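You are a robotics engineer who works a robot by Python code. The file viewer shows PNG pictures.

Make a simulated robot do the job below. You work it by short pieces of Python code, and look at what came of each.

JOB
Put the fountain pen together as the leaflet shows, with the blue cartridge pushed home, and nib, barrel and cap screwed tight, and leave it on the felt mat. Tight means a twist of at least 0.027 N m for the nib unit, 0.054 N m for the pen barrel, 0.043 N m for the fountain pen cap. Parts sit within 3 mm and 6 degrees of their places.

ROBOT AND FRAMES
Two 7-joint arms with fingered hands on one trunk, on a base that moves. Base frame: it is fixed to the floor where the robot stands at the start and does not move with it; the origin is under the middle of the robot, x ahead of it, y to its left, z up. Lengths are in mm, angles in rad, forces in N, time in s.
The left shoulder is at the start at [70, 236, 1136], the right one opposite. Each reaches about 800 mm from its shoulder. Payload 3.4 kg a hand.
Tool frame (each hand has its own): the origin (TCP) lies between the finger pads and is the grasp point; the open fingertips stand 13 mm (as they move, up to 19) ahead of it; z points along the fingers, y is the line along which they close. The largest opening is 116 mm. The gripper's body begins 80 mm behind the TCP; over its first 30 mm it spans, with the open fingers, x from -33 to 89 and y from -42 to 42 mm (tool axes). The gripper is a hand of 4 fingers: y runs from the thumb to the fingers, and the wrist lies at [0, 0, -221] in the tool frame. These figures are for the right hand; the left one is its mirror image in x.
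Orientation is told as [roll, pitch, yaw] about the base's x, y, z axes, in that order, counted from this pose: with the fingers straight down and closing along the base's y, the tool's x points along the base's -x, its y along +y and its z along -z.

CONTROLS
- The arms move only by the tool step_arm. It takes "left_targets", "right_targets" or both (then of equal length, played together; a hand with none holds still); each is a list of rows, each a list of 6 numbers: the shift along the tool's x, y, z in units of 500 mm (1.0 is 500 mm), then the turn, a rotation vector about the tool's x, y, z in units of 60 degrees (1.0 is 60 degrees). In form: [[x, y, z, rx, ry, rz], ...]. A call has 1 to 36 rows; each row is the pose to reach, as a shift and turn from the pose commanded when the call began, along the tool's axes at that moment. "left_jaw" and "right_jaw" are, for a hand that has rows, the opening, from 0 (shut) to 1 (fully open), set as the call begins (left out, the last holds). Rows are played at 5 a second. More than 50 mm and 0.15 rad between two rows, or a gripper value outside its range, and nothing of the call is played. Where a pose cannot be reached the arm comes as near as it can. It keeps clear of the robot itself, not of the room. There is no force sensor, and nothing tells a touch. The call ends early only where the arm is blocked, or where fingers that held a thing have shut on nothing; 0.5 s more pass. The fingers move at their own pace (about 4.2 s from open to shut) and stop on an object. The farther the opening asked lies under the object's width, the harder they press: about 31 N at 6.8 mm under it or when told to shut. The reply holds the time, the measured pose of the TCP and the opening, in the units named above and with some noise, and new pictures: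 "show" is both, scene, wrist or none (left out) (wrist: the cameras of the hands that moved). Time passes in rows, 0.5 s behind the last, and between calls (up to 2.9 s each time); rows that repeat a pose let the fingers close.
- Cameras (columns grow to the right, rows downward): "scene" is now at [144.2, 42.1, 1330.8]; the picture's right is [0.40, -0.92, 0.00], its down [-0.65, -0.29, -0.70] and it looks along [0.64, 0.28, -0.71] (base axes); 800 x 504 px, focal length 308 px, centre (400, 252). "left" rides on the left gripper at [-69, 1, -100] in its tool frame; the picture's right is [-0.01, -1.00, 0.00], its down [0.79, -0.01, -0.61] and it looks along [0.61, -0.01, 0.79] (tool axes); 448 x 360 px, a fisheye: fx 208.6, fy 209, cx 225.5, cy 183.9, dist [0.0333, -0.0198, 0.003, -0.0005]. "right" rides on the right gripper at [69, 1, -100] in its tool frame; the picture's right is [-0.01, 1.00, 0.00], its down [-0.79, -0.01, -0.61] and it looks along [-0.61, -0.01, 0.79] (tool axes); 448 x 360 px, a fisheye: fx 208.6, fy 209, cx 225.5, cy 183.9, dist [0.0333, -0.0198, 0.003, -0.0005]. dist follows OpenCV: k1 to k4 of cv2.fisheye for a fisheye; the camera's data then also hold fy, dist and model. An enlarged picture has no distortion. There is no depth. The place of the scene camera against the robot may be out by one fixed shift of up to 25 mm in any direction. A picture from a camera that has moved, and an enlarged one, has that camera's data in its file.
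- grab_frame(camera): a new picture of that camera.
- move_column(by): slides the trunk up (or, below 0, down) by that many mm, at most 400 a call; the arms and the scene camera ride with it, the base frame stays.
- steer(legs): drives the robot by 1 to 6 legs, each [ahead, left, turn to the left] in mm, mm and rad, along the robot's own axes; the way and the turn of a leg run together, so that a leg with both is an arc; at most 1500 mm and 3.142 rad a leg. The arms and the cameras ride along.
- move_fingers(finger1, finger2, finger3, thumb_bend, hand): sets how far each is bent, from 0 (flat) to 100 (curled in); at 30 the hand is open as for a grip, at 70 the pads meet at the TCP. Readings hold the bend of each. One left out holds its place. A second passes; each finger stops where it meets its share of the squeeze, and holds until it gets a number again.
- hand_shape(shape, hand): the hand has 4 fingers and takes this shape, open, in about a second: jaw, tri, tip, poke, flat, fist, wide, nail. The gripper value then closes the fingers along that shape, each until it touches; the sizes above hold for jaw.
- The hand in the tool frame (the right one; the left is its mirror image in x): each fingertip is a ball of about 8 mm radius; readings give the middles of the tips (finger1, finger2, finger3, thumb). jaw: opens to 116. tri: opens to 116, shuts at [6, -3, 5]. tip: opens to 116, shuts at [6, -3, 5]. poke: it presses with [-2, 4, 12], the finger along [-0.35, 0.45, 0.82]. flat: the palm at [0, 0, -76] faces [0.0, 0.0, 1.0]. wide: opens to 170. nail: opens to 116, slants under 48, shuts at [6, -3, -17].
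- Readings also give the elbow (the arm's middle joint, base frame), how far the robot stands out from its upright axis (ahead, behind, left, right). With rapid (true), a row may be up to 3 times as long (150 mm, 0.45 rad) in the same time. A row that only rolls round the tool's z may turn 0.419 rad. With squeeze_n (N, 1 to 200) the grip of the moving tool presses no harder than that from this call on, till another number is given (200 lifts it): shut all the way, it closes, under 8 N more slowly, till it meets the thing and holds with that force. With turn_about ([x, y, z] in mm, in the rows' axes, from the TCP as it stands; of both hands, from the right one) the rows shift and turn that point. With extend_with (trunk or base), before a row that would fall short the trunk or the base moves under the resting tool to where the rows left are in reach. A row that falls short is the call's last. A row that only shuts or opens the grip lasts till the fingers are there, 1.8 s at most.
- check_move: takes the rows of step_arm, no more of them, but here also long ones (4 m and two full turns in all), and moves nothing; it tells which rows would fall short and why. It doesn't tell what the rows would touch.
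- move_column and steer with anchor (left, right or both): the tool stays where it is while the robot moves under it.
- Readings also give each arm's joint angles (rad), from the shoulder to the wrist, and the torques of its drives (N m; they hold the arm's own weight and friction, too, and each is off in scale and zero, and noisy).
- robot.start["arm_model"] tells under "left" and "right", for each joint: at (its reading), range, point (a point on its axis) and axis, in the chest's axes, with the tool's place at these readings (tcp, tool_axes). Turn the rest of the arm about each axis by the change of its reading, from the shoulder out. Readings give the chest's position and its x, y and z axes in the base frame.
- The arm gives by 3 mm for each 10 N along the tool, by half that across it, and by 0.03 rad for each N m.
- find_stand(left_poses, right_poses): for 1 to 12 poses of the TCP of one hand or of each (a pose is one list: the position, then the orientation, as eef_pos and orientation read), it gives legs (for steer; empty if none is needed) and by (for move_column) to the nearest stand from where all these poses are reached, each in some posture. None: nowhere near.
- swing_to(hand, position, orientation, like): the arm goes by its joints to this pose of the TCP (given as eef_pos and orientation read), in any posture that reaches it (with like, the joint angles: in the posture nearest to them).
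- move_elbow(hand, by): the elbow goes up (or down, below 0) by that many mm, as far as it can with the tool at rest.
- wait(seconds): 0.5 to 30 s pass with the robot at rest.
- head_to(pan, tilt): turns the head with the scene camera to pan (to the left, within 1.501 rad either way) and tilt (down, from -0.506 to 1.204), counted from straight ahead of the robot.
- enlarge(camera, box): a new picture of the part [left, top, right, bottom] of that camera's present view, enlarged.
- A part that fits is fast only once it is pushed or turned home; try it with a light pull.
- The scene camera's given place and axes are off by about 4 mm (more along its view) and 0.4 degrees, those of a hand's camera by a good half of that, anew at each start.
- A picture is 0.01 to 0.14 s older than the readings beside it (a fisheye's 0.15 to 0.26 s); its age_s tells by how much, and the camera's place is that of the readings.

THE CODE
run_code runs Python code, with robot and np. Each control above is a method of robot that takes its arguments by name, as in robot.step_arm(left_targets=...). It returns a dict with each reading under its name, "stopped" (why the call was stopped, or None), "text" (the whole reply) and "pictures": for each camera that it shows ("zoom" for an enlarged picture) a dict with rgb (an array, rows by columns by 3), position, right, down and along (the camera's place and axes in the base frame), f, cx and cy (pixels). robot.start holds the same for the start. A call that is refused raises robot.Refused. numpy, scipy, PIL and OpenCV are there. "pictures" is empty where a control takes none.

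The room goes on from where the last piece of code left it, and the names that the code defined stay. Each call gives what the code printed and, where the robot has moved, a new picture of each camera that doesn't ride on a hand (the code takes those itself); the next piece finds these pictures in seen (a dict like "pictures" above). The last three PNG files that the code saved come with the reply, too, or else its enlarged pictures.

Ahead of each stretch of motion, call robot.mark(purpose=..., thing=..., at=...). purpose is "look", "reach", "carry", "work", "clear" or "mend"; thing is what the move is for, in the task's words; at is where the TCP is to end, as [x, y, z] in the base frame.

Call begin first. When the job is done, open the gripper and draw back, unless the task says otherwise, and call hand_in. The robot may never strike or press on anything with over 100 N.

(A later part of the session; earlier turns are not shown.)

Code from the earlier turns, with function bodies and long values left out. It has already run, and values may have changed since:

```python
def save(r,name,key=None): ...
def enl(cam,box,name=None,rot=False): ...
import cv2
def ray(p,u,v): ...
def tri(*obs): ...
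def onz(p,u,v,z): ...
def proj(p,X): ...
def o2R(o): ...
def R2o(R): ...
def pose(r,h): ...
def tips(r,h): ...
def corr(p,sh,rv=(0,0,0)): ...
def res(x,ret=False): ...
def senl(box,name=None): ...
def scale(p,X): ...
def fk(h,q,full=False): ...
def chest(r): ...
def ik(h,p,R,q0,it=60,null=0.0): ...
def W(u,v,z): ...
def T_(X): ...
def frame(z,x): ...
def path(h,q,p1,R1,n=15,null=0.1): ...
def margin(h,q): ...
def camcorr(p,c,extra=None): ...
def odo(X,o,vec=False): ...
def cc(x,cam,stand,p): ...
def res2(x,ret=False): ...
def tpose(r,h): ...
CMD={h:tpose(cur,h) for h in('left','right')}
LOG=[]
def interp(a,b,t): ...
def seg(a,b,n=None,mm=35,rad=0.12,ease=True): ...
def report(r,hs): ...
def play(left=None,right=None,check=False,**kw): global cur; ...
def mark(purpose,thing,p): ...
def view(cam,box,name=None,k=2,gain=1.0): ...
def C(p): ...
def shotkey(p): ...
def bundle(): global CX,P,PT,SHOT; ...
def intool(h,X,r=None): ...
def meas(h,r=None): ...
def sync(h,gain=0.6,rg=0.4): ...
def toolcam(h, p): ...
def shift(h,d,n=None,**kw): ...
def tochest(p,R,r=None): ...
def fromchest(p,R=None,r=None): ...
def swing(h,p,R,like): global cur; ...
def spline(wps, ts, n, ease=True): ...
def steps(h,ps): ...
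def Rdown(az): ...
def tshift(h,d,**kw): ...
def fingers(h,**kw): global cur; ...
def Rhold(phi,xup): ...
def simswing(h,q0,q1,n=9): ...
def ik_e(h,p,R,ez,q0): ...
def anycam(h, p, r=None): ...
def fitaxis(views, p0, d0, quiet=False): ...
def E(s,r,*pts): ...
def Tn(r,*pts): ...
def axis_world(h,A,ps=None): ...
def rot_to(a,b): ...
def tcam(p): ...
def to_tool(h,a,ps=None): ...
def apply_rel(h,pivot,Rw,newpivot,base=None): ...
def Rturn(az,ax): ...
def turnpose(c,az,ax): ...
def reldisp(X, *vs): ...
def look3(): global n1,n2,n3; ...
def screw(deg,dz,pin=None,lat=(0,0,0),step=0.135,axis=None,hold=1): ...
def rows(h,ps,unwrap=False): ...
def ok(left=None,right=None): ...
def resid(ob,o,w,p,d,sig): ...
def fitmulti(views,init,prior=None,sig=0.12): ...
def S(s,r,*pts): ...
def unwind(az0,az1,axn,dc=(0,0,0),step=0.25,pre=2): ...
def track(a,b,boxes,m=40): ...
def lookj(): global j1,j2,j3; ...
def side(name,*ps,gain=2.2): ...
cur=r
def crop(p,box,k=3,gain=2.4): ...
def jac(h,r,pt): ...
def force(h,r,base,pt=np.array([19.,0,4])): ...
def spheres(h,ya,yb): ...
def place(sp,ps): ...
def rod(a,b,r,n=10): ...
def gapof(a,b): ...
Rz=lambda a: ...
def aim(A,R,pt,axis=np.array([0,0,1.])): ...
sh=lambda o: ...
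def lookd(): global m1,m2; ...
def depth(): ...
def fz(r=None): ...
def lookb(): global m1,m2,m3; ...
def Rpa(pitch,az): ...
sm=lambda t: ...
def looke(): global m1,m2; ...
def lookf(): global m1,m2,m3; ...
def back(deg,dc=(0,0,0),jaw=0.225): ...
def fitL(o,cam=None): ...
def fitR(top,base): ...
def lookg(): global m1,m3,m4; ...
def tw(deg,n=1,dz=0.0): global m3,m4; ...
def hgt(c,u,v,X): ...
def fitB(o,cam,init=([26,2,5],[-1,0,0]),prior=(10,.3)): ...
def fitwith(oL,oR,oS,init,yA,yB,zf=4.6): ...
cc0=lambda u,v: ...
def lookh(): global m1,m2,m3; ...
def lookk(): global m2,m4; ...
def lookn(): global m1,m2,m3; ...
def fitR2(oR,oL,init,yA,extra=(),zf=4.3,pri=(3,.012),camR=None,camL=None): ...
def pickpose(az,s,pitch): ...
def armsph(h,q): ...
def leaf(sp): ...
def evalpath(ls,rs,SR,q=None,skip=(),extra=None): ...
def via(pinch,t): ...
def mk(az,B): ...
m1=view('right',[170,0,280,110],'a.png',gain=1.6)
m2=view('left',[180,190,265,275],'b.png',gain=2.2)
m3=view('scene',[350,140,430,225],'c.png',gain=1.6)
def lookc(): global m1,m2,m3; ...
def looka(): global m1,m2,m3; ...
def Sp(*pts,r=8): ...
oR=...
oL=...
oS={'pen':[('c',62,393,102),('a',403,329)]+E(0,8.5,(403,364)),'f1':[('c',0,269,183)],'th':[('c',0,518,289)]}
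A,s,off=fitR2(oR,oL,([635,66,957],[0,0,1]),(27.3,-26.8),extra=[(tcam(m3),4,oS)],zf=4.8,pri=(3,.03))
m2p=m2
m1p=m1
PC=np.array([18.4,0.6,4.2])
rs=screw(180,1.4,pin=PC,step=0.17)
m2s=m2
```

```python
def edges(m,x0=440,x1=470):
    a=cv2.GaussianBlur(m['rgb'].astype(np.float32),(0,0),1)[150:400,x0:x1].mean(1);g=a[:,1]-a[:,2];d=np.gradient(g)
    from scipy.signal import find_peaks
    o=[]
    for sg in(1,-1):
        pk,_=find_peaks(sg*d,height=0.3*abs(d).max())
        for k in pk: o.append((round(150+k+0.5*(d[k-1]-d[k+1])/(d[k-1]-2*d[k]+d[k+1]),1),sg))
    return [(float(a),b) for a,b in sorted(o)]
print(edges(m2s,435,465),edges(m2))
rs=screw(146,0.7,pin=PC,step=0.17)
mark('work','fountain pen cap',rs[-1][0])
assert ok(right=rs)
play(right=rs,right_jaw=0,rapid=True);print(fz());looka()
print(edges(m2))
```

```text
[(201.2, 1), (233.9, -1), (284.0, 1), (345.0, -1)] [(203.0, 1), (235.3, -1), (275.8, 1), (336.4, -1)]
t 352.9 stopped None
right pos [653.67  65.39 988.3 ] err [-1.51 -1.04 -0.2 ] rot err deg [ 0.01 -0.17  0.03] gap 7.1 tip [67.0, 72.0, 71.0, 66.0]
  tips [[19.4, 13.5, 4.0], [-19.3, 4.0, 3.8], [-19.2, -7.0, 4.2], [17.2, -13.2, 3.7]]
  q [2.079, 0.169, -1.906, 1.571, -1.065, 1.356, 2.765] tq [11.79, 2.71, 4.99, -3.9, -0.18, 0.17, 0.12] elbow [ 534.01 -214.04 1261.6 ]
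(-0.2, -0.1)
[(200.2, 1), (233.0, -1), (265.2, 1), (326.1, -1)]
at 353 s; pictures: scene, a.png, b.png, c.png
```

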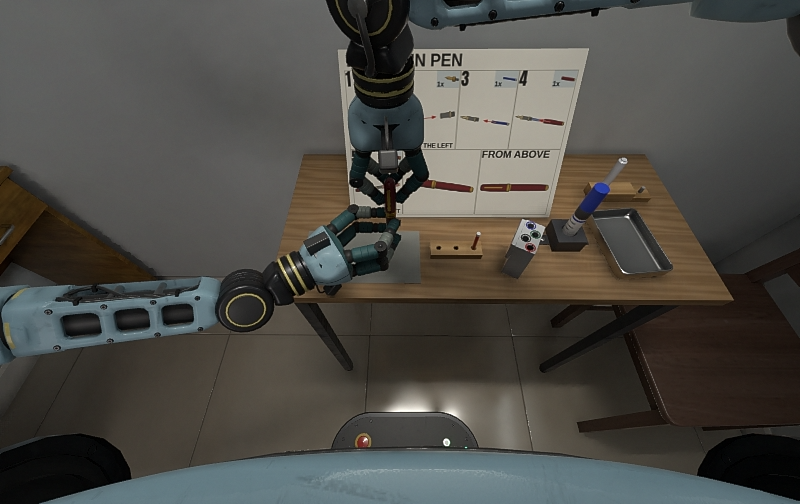

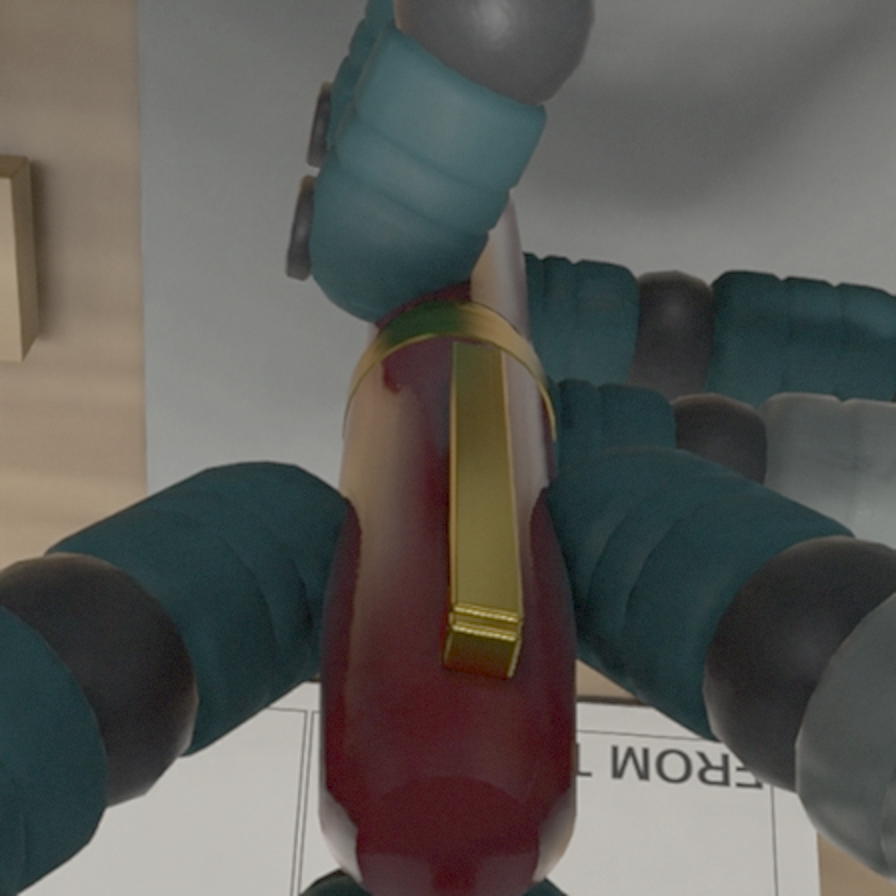

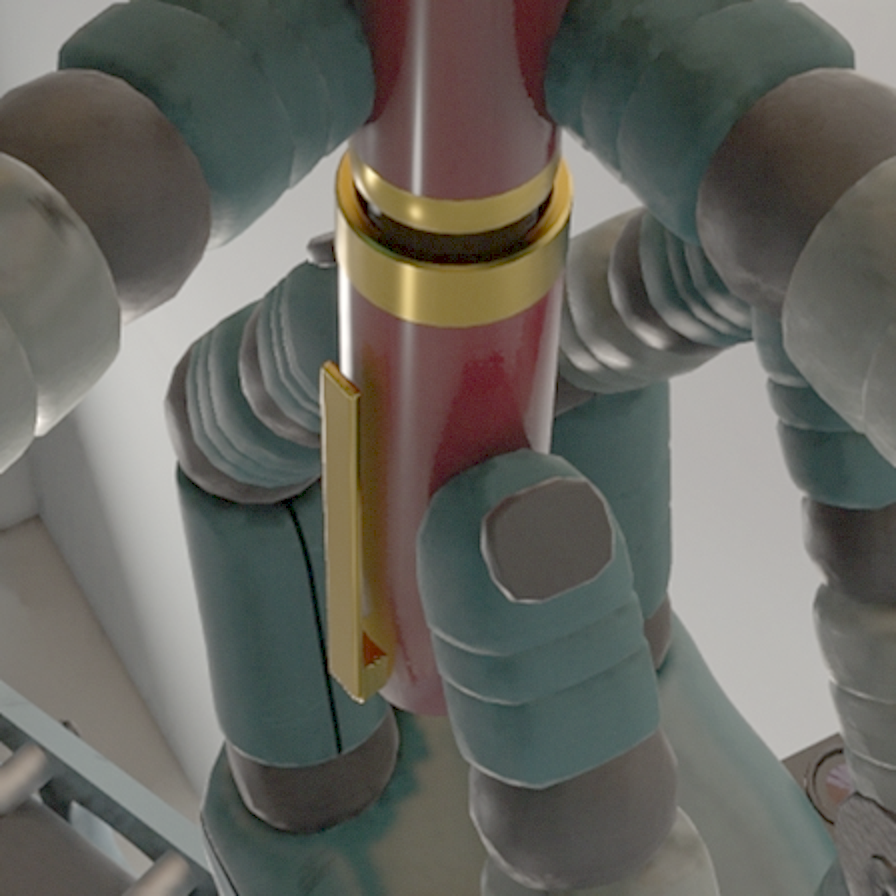

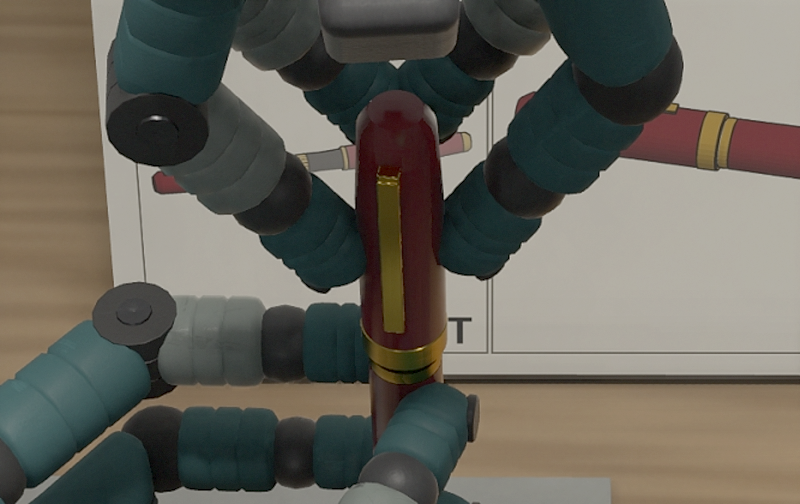

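```python
g=robot.grab_frame(camera='right');print(list(g.keys()),g['text'][:300])
g=robot.check_move(right_targets=[[0,0,0,0,0,0]]);print(list(g.keys()))
for i in list(range(85,100))+list(range(len(LOG)-18,len(LOG))):
    r=LOG[i];p,R=tpose(r,'right');print(i,r['clock'],(p+R@PC).round(1),round(np.degrees(np.arctan2(R[1,0],R[0,0]))),r['right_bend'],r['right_joint torques'][4:],r['left_joint torques'][4:])
```

```text
['stopped', 'text', 'taken', 'pictures'] taken
['stopped', 'text', 'every row is in reach', 'right fingertips at the last pose, as now bent (base frame)', 'pictures']
85 191.2 [636.2  67.1 932. ] 150 [59.0, 60.0, 60.0, 59.0] [-0.04, 0.0, 0.04] [-0.36, 0.69, -0.03]
86 193.0 [635.4  70.6 932.9] 150 [64.0, 70.0, 70.0, 66.0] [-0.07, 0.03, 0.06] [-0.35, 0.66, -0.06]
87 197.8 [634.4  72.  932. ] -10 [66.0, 72.0, 71.0, 67.0] [-0.09, -0.25, 0.04] [-0.41, 0.71, -0.04]
88 202.3 [635.7  71.  929.9] -176 [66.0, 72.0, 71.0, 67.0] [0.04, 0.0, 0.02] [-0.39, 0.75, -0.08]
89 208.6 [636.6  70.7 929.7] 150 [61.0, 61.0, 61.0, 60.0] [-0.07, 0.07, 0.0] [-0.35, 0.69, -0.01]
90 217.9 [634.4  69.1 928.6] -176 [67.0, 72.0, 72.0, 66.0] [-0.08, 0.13, -0.01] [-0.22, 0.45, -0.06]
91 224.3 [635.8  70.7 929.2] 150 [61.0, 61.0, 61.0, 61.0] [-0.15, 0.02, 0.11] [-0.33, 0.68, -0.05]
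92 233.3 [635.6  69.8 926.9] -176 [68.0, 72.0, 72.0, 65.0] [-0.02, 0.18, 0.03] [-0.36, 0.86, -0.04]
93 237.8 [636.   68.7 927.8] 24 [61.0, 61.0, 61.0, 62.0] [-0.06, 0.15, -0.01] [-0.33, 0.7, -0.06]
94 242.6 [634.2  67.3 927.5] -76 [67.0, 72.0, 72.0, 67.0] [-0.07, 0.13, 0.05] [-0.19, 0.61, -0.03]
95 244.8 [636.   72.5 926.4] -111 [67.0, 72.0, 72.0, 67.0] [-0.04, 0.07, 0.04] [-0.28, 0.78, -0.03]
96 246.0 [638.6  71.5 927. ] -123 [71.0, 71.0, 71.0, 75.0] [-0.05, 0.16, 0.02] [-0.31, 0.73, -0.07]
97 246.5 [638.2  72.1 925.3] -124 [71.0, 71.0, 71.0, 72.0] [-0.07, 0.23, 0.06] [-0.32, 0.71, -0.04]
98 249.7 [644.6  47.8 939.9] -72 [61.0, 60.0, 61.0, 61.0] [-0.17, 0.0, 0.1] [-0.33, 0.69, -0.06]
99 250.7 [640.6  58.  943.6] -72 [61.0, 60.0, 61.0, 61.0] [-0.1, 0.08, 0.03] [-0.33, 0.69, -0.03]
113 301.8 [641.9  64.4 994.2] 72 [62.0, 62.0, 62.0, 62.0] [-0.09, -0.08, 0.05] [-0.29, 0.68, -0.02]
114 303.2 [638.5  64.1 952.4] 72 [64.0, 64.0, 64.0, 63.0] [-0.14, -0.07, 0.01] [-0.33, 0.67, -0.05]
115 303.8 [641.2  63.8 949.8] 72 [64.0, 64.0, 64.0, 63.0] [-0.17, -0.1, 0.03] [-0.33, 0.67, -0.07]
116 306.1 [641.2  63.8 949.8] 72 [68.0, 72.0, 72.0, 67.0] [-0.06, 0.05, 0.01] [-0.29, 0.6, -0.07]
117 307.7 [643.   63.7 949.4] 16 [72.0, 71.0, 71.0, 75.0] [1.04, 0.7, 0.11] [0.27, 1.36, 0.32]
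118 309.0 [641.   61.7 949.4] 16 [62.0, 62.0, 63.0, 62.0] [-0.14, -0.01, 0.02] [-0.29, 0.67, -0.07]
119 315.4 [692.9 205.5 823.5] -90 [59.0, 59.0, 59.0, 59.0] [0.02, -0.14, 0.06] [-0.32, 0.58, -0.11]
120 316.9 [696.8 207.6 793.4] -90 [59.0, 59.0, 59.0, 59.0] [-0.09, -0.04, -0.07] [-0.42, 0.6, -0.04]
121 320.3 [696.8 207.6 793.3] -90 [66.0, 71.0, 71.0, 65.0] [-0.07, -0.1, 0.07] [-0.38, 0.6, -0.08]
122 321.7 [695.  206.3 814. ] -90 [66.0, 71.0, 71.0, 66.0] [-0.09, -0.15, 0.09] [-0.38, 0.6, -0.07]
123 328.4 [ 632.5   59.  1064.9] 81 [66.0, 71.0, 71.0, 66.0] [0.3, 0.05, 0.06] [-0.36, 0.62, -0.04]
124 330.1 [ 634.    58.7 1033.8] 81 [66.0, 71.0, 71.0, 66.0] [0.24, 0.2, -0.01] [-0.31, 0.64, -0.05]
125 332.3 [ 633.7   56.9 1008.6] 81 [66.0, 71.0, 71.0, 66.0] [0.34, 0.3, -0.01] [-0.28, 0.65, -0.09]
126 333.8 [ 633.5   60.  1001.4] 81 [67.0, 71.0, 71.0, 66.0] [-0.02, 0.04, 0.04] [-0.47, 1.08, -0.1]
127 342.1 [635.1  66.9 987.2] 150 [57.0, 57.0, 57.0, 57.0] [-0.12, 0.08, 0.04] [-0.33, 0.65, -0.04]
128 345.2 [634.8  64.5 986.3] 150 [66.0, 72.0, 71.0, 66.0] [-0.11, -0.03, 0.02] [-0.39, 0.64, -0.1]
129 349.5 [636.7  65.  985.8] -30 [66.0, 72.0, 71.0, 66.0] [-0.61, -0.33, 0.01] [-0.58, 0.39, -0.17]
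130 352.9 [635.3  64.7 984. ] -176 [67.0, 72.0, 71.0, 66.0] [-0.18, 0.17, 0.12] [-0.39, 0.72, -0.05]
at 353 s; pictures: scene
```

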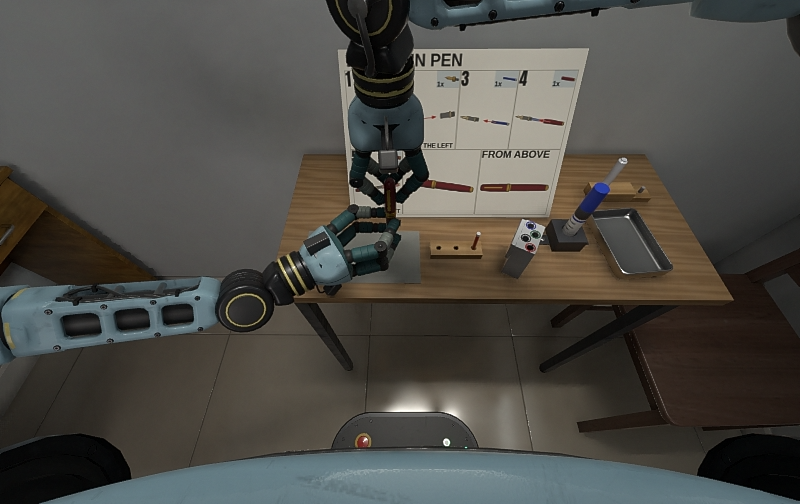

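```python
for i in range(52,76):
    r=LOG[i];p,R=tpose(r,'right');print(i,r['clock'],(p+R@PC).round(1),tpose(r,'left')[0].round(0),r['right_bend'],r['left_joint torques'],r['right_joint torques'][:4])
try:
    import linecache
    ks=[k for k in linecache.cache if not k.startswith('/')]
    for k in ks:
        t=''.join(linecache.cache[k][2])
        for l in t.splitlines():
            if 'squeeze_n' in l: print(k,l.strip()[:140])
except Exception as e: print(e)
```

```text
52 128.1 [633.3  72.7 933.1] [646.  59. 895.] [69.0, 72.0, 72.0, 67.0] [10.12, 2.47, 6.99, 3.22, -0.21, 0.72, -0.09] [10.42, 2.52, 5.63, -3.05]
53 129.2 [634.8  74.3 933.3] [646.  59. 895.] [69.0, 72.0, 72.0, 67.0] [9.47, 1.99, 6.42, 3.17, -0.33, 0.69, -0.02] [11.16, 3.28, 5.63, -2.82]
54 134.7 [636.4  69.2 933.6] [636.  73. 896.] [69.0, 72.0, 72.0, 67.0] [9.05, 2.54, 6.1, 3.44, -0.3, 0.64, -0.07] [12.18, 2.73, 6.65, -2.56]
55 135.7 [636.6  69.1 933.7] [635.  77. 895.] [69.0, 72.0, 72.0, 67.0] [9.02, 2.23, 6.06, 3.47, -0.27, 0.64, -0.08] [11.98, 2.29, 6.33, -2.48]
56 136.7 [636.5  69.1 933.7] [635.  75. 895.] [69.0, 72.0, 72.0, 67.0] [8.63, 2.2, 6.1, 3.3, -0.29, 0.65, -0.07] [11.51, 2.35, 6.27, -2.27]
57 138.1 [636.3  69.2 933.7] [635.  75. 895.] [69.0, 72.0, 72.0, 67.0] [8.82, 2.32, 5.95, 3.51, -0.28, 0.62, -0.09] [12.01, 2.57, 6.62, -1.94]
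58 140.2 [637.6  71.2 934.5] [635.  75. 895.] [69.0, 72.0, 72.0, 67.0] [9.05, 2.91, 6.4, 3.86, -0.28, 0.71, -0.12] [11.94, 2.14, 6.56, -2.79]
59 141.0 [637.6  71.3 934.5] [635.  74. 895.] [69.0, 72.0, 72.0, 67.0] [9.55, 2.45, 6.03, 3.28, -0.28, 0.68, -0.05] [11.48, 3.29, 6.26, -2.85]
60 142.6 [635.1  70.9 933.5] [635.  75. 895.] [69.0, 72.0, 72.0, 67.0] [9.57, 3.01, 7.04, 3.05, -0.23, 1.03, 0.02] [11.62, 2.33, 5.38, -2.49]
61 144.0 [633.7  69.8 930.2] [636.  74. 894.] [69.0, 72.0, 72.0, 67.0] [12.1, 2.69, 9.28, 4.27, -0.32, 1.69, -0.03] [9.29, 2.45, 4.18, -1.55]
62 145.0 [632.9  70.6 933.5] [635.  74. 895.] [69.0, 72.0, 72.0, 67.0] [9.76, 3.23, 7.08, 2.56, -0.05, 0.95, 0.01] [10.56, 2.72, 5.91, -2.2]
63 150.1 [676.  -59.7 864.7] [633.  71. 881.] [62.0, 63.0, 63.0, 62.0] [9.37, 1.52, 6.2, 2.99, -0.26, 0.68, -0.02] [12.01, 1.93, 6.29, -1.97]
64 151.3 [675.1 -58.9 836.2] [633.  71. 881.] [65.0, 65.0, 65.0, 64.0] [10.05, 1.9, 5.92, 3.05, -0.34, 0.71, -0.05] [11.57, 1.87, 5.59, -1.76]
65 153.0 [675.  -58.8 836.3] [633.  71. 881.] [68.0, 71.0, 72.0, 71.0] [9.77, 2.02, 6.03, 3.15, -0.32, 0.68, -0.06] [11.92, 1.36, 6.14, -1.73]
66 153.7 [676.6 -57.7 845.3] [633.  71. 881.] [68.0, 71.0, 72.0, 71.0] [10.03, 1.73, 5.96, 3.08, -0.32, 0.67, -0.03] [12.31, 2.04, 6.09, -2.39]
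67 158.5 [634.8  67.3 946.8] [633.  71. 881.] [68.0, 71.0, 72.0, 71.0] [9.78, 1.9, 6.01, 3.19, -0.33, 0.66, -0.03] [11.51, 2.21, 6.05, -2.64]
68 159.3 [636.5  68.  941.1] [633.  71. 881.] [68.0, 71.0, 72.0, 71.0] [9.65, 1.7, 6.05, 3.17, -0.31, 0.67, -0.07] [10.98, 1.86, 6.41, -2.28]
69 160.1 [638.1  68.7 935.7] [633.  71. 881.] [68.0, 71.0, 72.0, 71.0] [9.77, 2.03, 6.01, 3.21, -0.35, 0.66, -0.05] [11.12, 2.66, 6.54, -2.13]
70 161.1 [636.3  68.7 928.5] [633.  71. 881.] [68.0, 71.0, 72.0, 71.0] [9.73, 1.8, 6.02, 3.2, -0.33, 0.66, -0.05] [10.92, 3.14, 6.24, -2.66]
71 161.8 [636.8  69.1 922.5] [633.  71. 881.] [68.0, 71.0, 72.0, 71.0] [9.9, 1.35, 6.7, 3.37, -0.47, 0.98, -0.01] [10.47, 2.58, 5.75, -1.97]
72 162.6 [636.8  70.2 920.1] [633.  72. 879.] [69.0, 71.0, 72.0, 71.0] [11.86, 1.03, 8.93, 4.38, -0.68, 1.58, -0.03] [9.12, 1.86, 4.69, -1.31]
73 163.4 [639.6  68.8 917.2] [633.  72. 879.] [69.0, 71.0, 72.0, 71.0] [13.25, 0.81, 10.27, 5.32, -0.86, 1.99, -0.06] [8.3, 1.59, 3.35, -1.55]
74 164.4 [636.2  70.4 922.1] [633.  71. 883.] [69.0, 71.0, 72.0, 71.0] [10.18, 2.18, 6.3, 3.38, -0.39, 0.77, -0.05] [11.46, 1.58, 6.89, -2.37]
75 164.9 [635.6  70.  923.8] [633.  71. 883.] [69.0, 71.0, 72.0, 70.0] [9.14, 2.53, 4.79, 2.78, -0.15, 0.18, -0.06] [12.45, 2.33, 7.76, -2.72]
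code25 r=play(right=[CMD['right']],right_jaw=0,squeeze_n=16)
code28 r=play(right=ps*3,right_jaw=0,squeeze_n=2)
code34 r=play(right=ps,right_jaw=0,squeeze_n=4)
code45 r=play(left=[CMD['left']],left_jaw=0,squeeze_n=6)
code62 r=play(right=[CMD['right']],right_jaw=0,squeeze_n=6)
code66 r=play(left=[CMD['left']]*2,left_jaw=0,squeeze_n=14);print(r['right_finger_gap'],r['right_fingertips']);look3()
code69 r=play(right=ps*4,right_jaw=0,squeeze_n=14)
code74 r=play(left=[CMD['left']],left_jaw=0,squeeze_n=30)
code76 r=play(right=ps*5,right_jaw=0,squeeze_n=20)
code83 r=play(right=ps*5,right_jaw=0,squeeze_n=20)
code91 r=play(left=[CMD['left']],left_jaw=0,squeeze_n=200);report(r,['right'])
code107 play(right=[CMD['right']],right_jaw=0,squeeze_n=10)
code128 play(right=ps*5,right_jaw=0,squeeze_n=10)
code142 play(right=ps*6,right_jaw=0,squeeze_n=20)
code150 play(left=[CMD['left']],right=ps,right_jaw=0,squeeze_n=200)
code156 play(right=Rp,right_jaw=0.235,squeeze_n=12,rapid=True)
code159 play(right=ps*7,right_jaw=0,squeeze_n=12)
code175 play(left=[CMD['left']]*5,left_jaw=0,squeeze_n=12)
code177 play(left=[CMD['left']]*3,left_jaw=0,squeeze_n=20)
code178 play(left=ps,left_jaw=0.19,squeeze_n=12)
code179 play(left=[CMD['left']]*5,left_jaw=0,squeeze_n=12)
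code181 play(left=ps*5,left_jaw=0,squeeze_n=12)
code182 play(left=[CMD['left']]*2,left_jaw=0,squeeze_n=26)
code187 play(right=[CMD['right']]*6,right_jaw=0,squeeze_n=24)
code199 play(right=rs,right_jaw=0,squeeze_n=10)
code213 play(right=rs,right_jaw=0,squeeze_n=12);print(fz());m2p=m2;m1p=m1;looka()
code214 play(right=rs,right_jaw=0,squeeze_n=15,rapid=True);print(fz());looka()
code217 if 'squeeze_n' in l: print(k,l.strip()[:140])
at 353 s; pictures: none, as the robot has not moved
```

```python
PB=PC.copy()
mark('work','fountain pen cap',CMD['right'][0])
back(326,(0.35,-0.3,0),0.29);print(fz());looka();print(edges(m2))
print(track(m1p,m1,[(340,300,550,420),(370,770,560,890)]))
```

```text
t 359.7 stopped None
right pos [650.96  53.81 988.5 ] err [-1.81 -1.92  0.  ] rot err deg [-0.12 -0.33  0.11] gap 34.1 tip [58.0, 58.0, 58.0, 58.0]
  tips [[19.1, 25.1, 5.3], [-19.5, 25.1, 4.3], [-18.9, -24.4, 5.9], [19.9, -24.7, 4.1]]
  q [1.717, 0.257, -1.504, 1.611, -1.429, 1.669, -2.82] tq [11.41, 1.6, 6.54, -2.08, -0.05, 0.12, 0.0] elbow [ 559.55 -235.78 1176.6 ]
(-0.1, 0.0)
[(201.3, 1), (234.5, -1), (266.0, 1), (327.7, -1)]
[(4, -24, 0.67), (13, -22, 0.77)]
at 360 s; pictures: scene, a.png, b.png, c.png
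```

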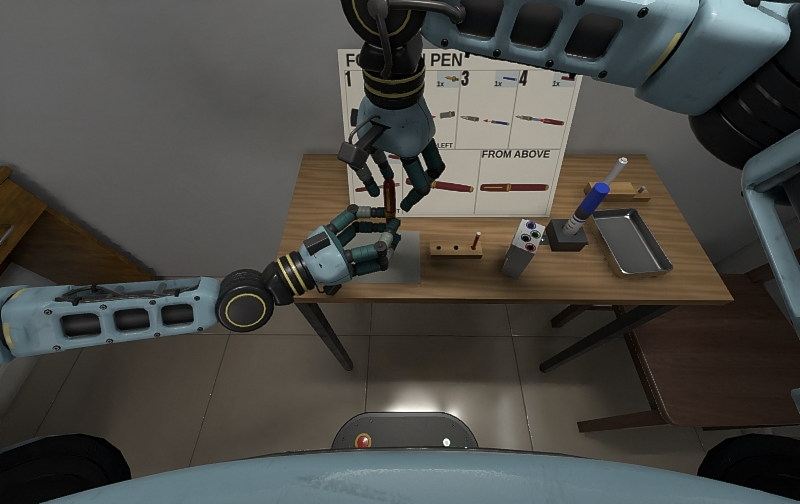

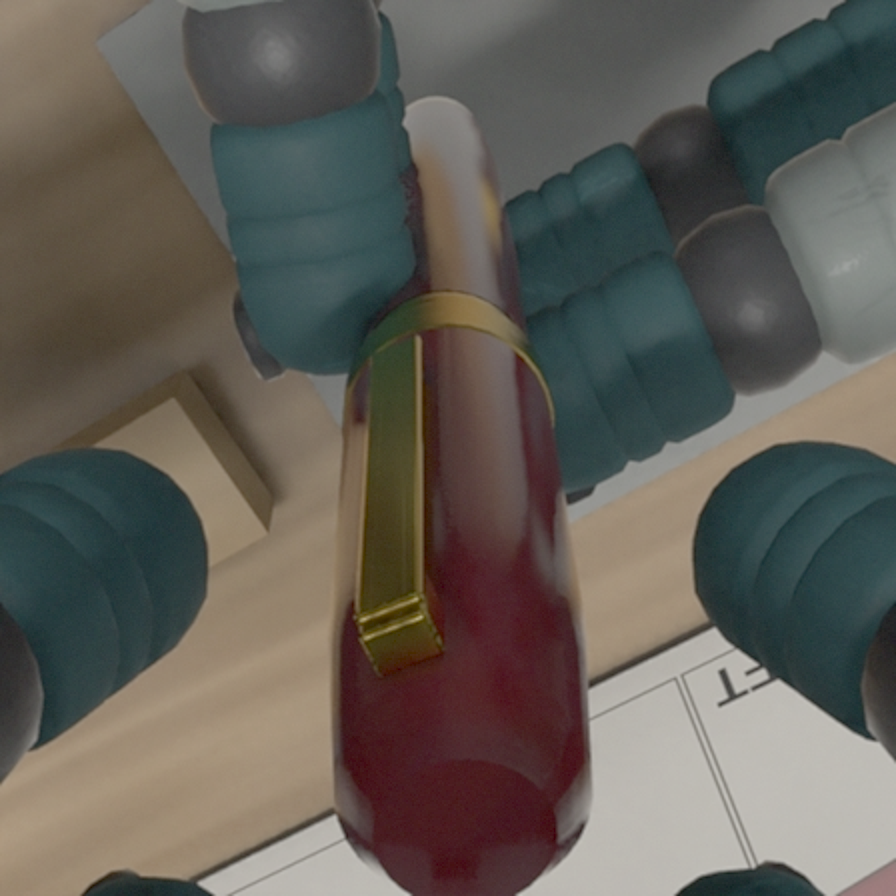

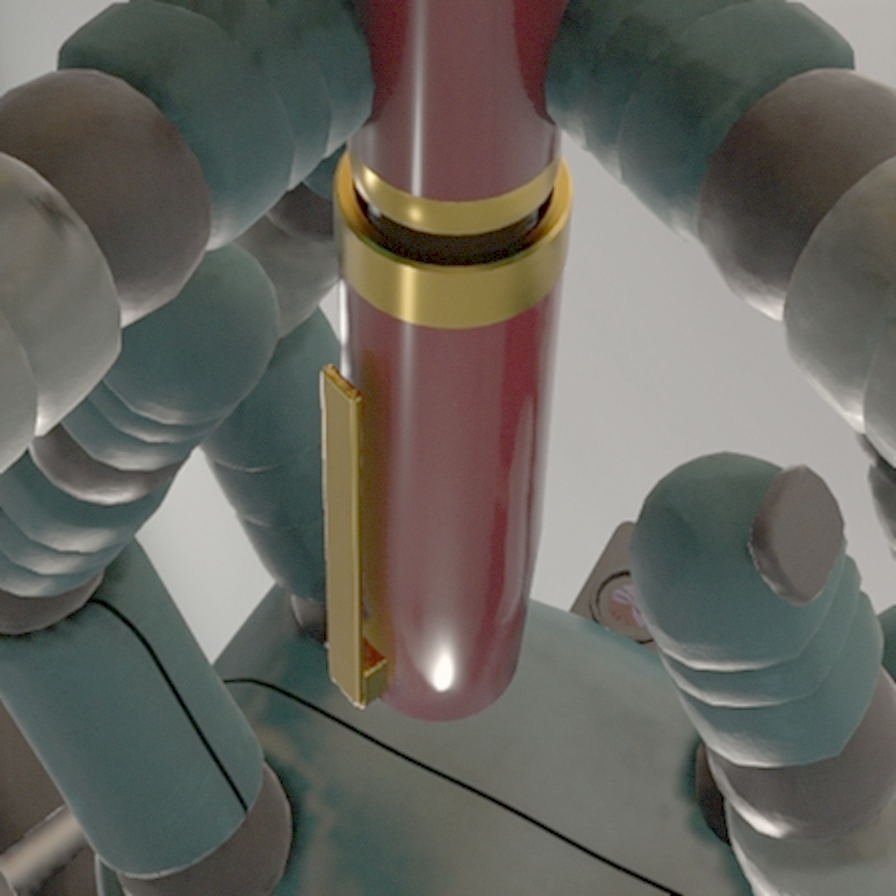

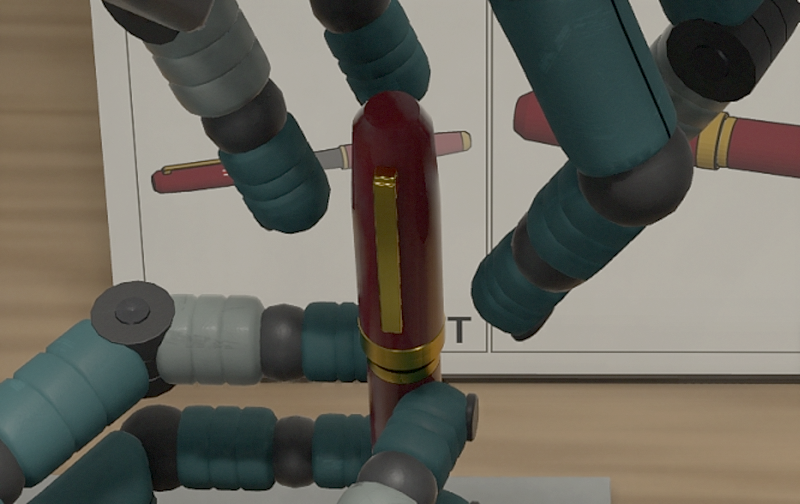

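```python
rs=[CMD['right']]*5+screw(326,1.7,pin=PC,step=0.191)
mark('work','fountain pen cap',rs[-1][0])
assert ok(right=rs)
m1o=m1
play(right=rs,right_jaw=0,squeeze_n=14,rapid=True);print(fz());looka()
print(edges(m2))
```

```text
t 368.7 stopped None
right pos [654.21  65.07 986.2 ] err [-1.32 -1.07 -0.6 ] rot err deg [ 0.13 -0.28 -0.2 ] gap 9.2 tip [67.0, 72.0, 71.0, 65.0]
  tips [[19.4, 12.9, 3.9], [-19.1, 4.3, 4.1], [-18.2, -5.3, 3.9], [18.9, -13.0, 3.7]]
  q [2.075, 0.175, -1.902, 1.574, -1.07, 1.356, 2.768] tq [11.42, 3.56, 5.46, -3.38, -0.01, 0.37, 0.11] elbow [ 539.16 -218.48 1260.2 ]
(-0.1, -0.6)
[(200.2, 1), (233.0, -1), (246.6, 1), (308.7, -1)]
at 369 s; pictures: scene, a.png, b.png, c.png
```

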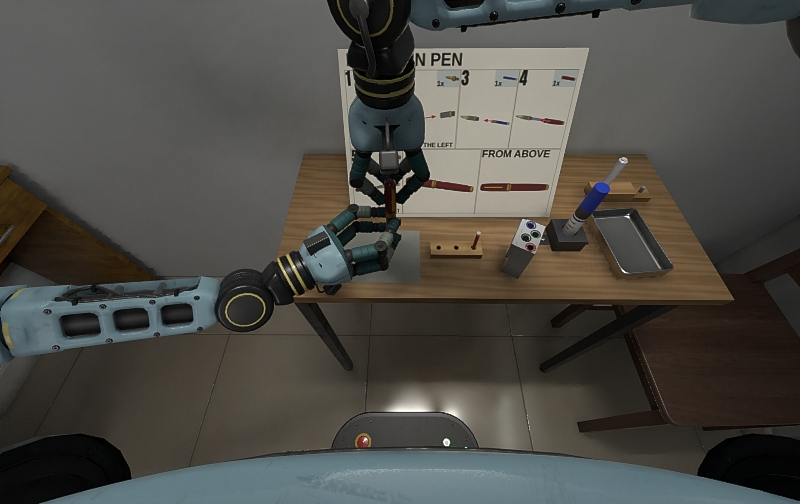

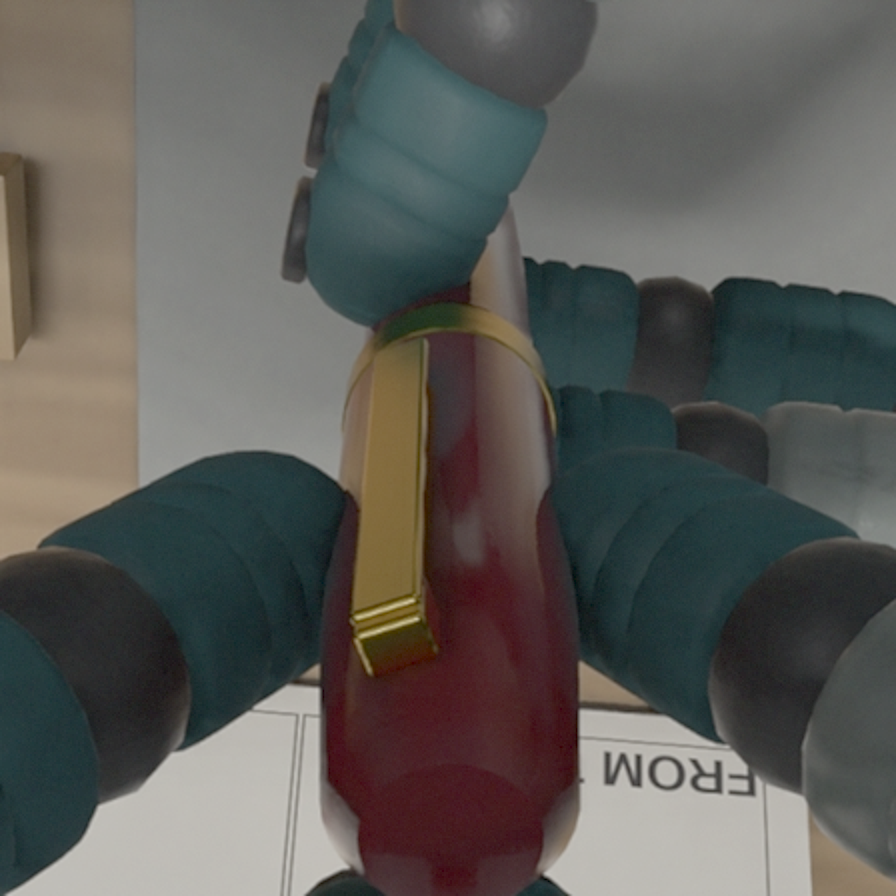

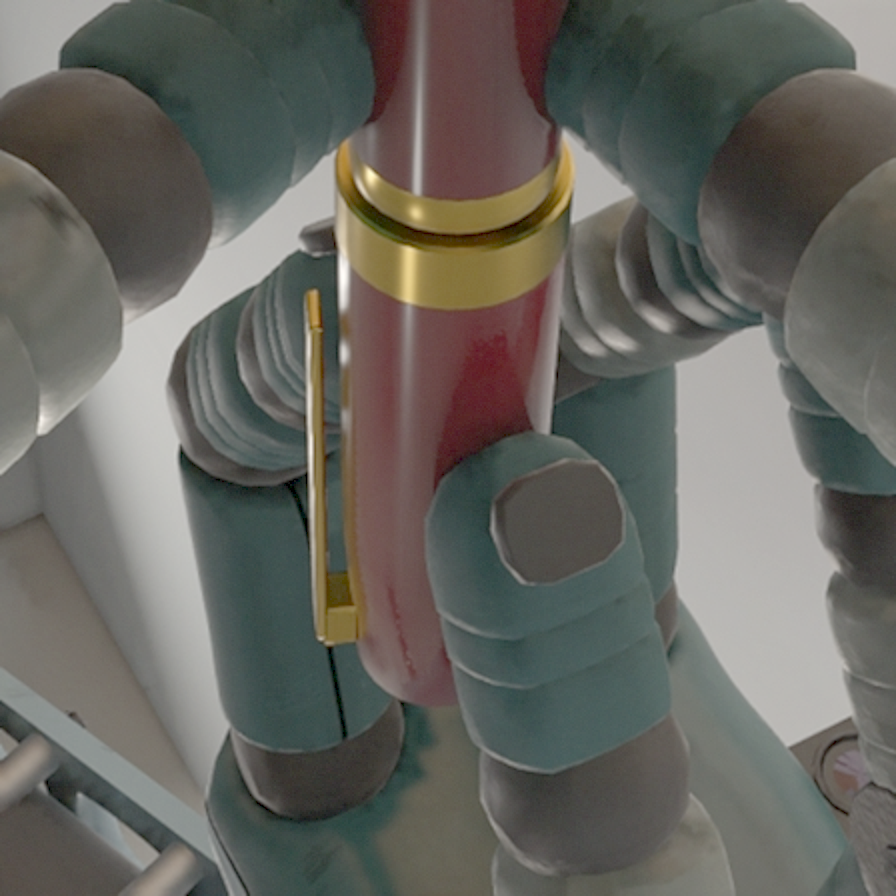

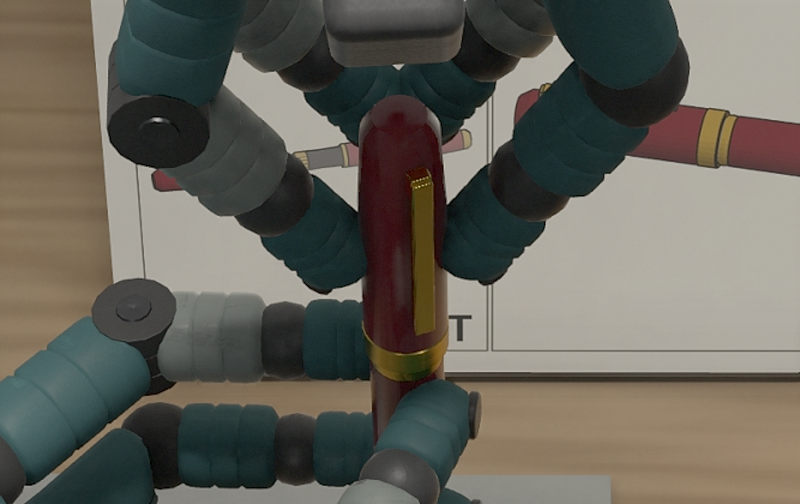

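```python
mark('work','fountain pen cap',CMD['right'][0])
m1c=m1
back(176,(0,0,-1.0),0.29);print(fz());looka();print(edges(m2))
print(track(m1c,m1,[(430,295,560,420),(370,750,560,890)]))
```

```text
t 373.0 stopped None
right pos [618.95  65.53 987.1 ] err [ 0.22 -0.52  1.3 ] rot err deg [ 0.11 -0.11 -0.  ] gap 32.7 tip [58.0, 58.0, 59.0, 59.0]
  tips [[19.4, 24.7, 5.8], [-19.6, 24.6, 5.6], [-19.2, -24.4, 5.2], [19.5, -24.7, 5.2]]
  q [1.838, 0.253, -1.614, 1.717, -1.318, 1.553, -0.112] tq [11.2, 2.51, 6.68, -1.72, -0.09, 0.1, 0.1] elbow [ 551.35 -233.53 1207.4 ]
(-0.1, -0.0)
[(200.6, 1), (233.2, -1), (247.2, 1), (309.5, -1)]
[(-2, 36, 0.74), (10, 6, 0.3)]
at 373 s; pictures: scene, a.png, b.png, c.png
```

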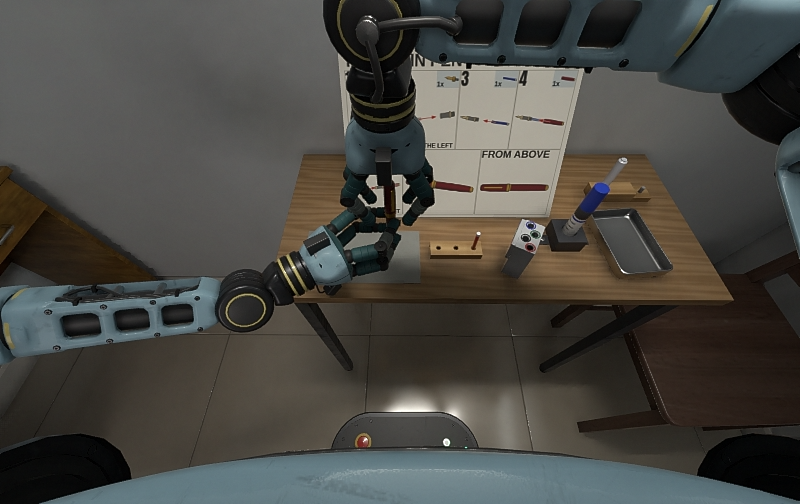

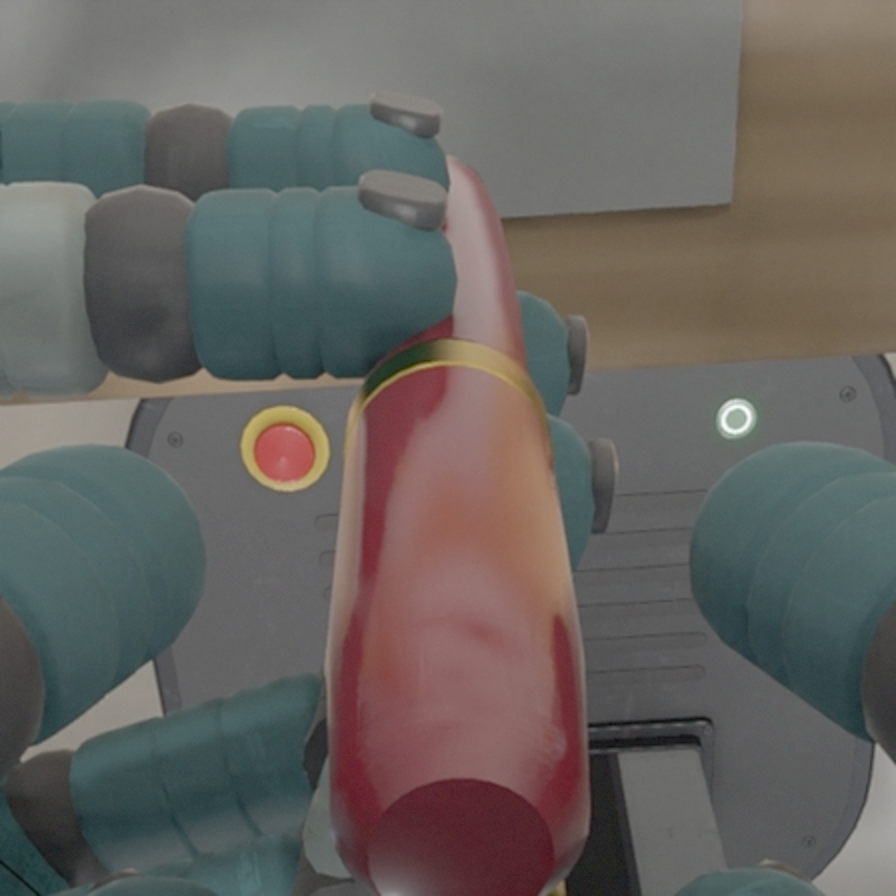

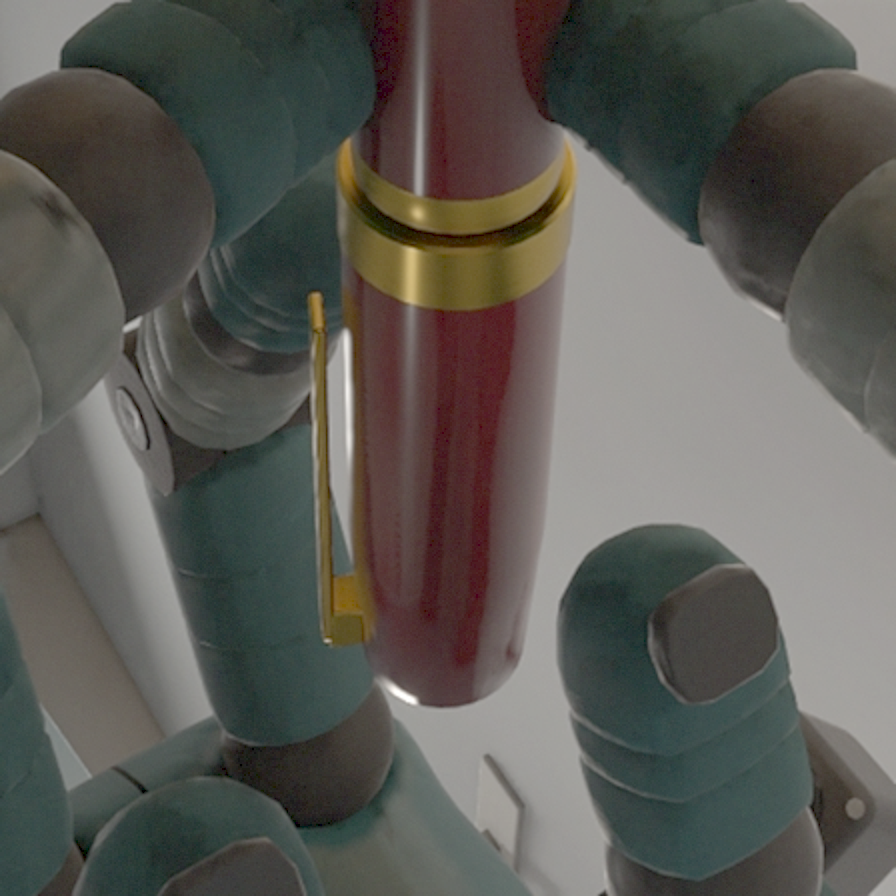

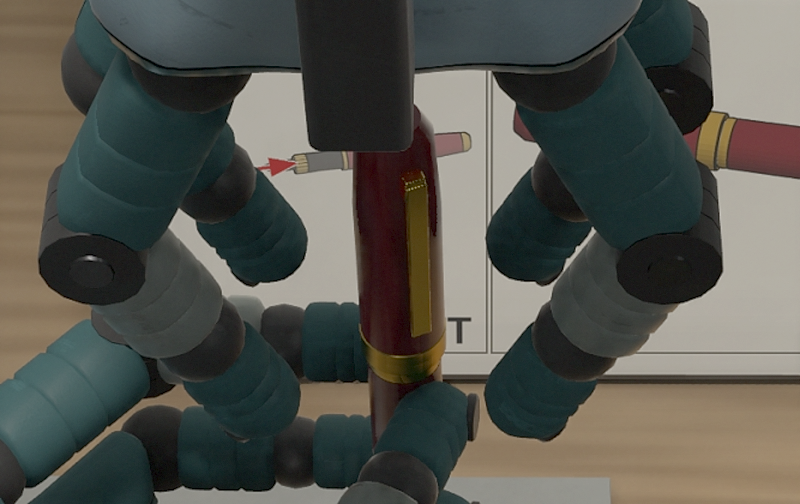

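```python
oR={'pen':[('c',62,461,855),('a',455,600)]+E(0,8.5,(447,339))+E(6,8.5,(448,365)),'f1':Sp((690,560),(725,473),(805,443)),'th':Sp((206,565),(175,477),(95,445))}
oL={'pen':E(0,8.5,(337,175),(576,175),(456,247))+E(6,8.5,(455,309.5))+[('a',451,520)],'th':Sp((558,625),(660,523),(590,552))}
oS={'pen':[('a',402,335),('a',396,180)]+E(0,8.5,(402,373)),'f1':[('c',0,525,240)],'th':[('c',0,268,240)]}
A,s,off=fitR2(oR,oL,([635,66,953],[0,0,1]),(24.9,-24.5),extra=[(tcam(m3),4,oS)],zf=5,pri=(3,.03))
print(A,tpose(cur,'right')[1]@off,tpose(cur,'right')[1]@A[1])
```

```text
cost 7.1 n 53 shifts [-0.03  0.11 -0.21  0.27  0.34  2.72 -2.75  1.38  3.65] worst [17 48  6] [1.46 1.22 1.2 ]
pinch s 27.5 offset [-1.68  0.46 -0.04] mid [18.81  0.28  4.94] dir [ 0.03  0.   -1.  ]
(array([16.4 ,  0.72, 32.43]), array([ 0.03,  0.  , -1.  ])) [-1.68 -0.46  0.04] [ 0.02 -0.    1.  ]
at 373 s; pictures: none, as the robot has not moved
```

```python
rs=shift('right',[-1.2,-0.25,0],2);rs+=rs[-1:]*3
m2p=m2;m1p=m1
play(right=rs,right_jaw=0,squeeze_n=14);print(fz());looka()
print(track(m2p,m2,[(360,180,560,320),(380,640,520,720)]),track(m1p,m1,[(350,330,550,430),(370,765,560,890)]))
```

```text
t 375.5 stopped None
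right pos [617.18  64.49 986.  ] err [-0.35 -1.31  0.2 ] rot err deg [ 0.11 -0.11 -0.12] gap 9.4 tip [66.0, 71.0, 72.0, 65.0]
  tips [[18.1, 13.6, 3.9], [-18.4, 5.0, 4.0], [-19.3, -5.1, 2.9], [19.0, -12.7, 3.9]]
  q [1.836, 0.255, -1.616, 1.724, -1.316, 1.552, -0.105] tq [11.63, 2.14, 6.8, -2.23, 0.19, 0.22, 0.02] elbow [ 555.67 -237.99 1207.9 ]
(-1.5, -0.6)
[(-3, 1, 0.64), (-5, -2, 0.56)] [(3, -8, 0.96), (13, 5, 0.85)]
at 376 s; pictures: scene, a.png, b.png, c.png
```

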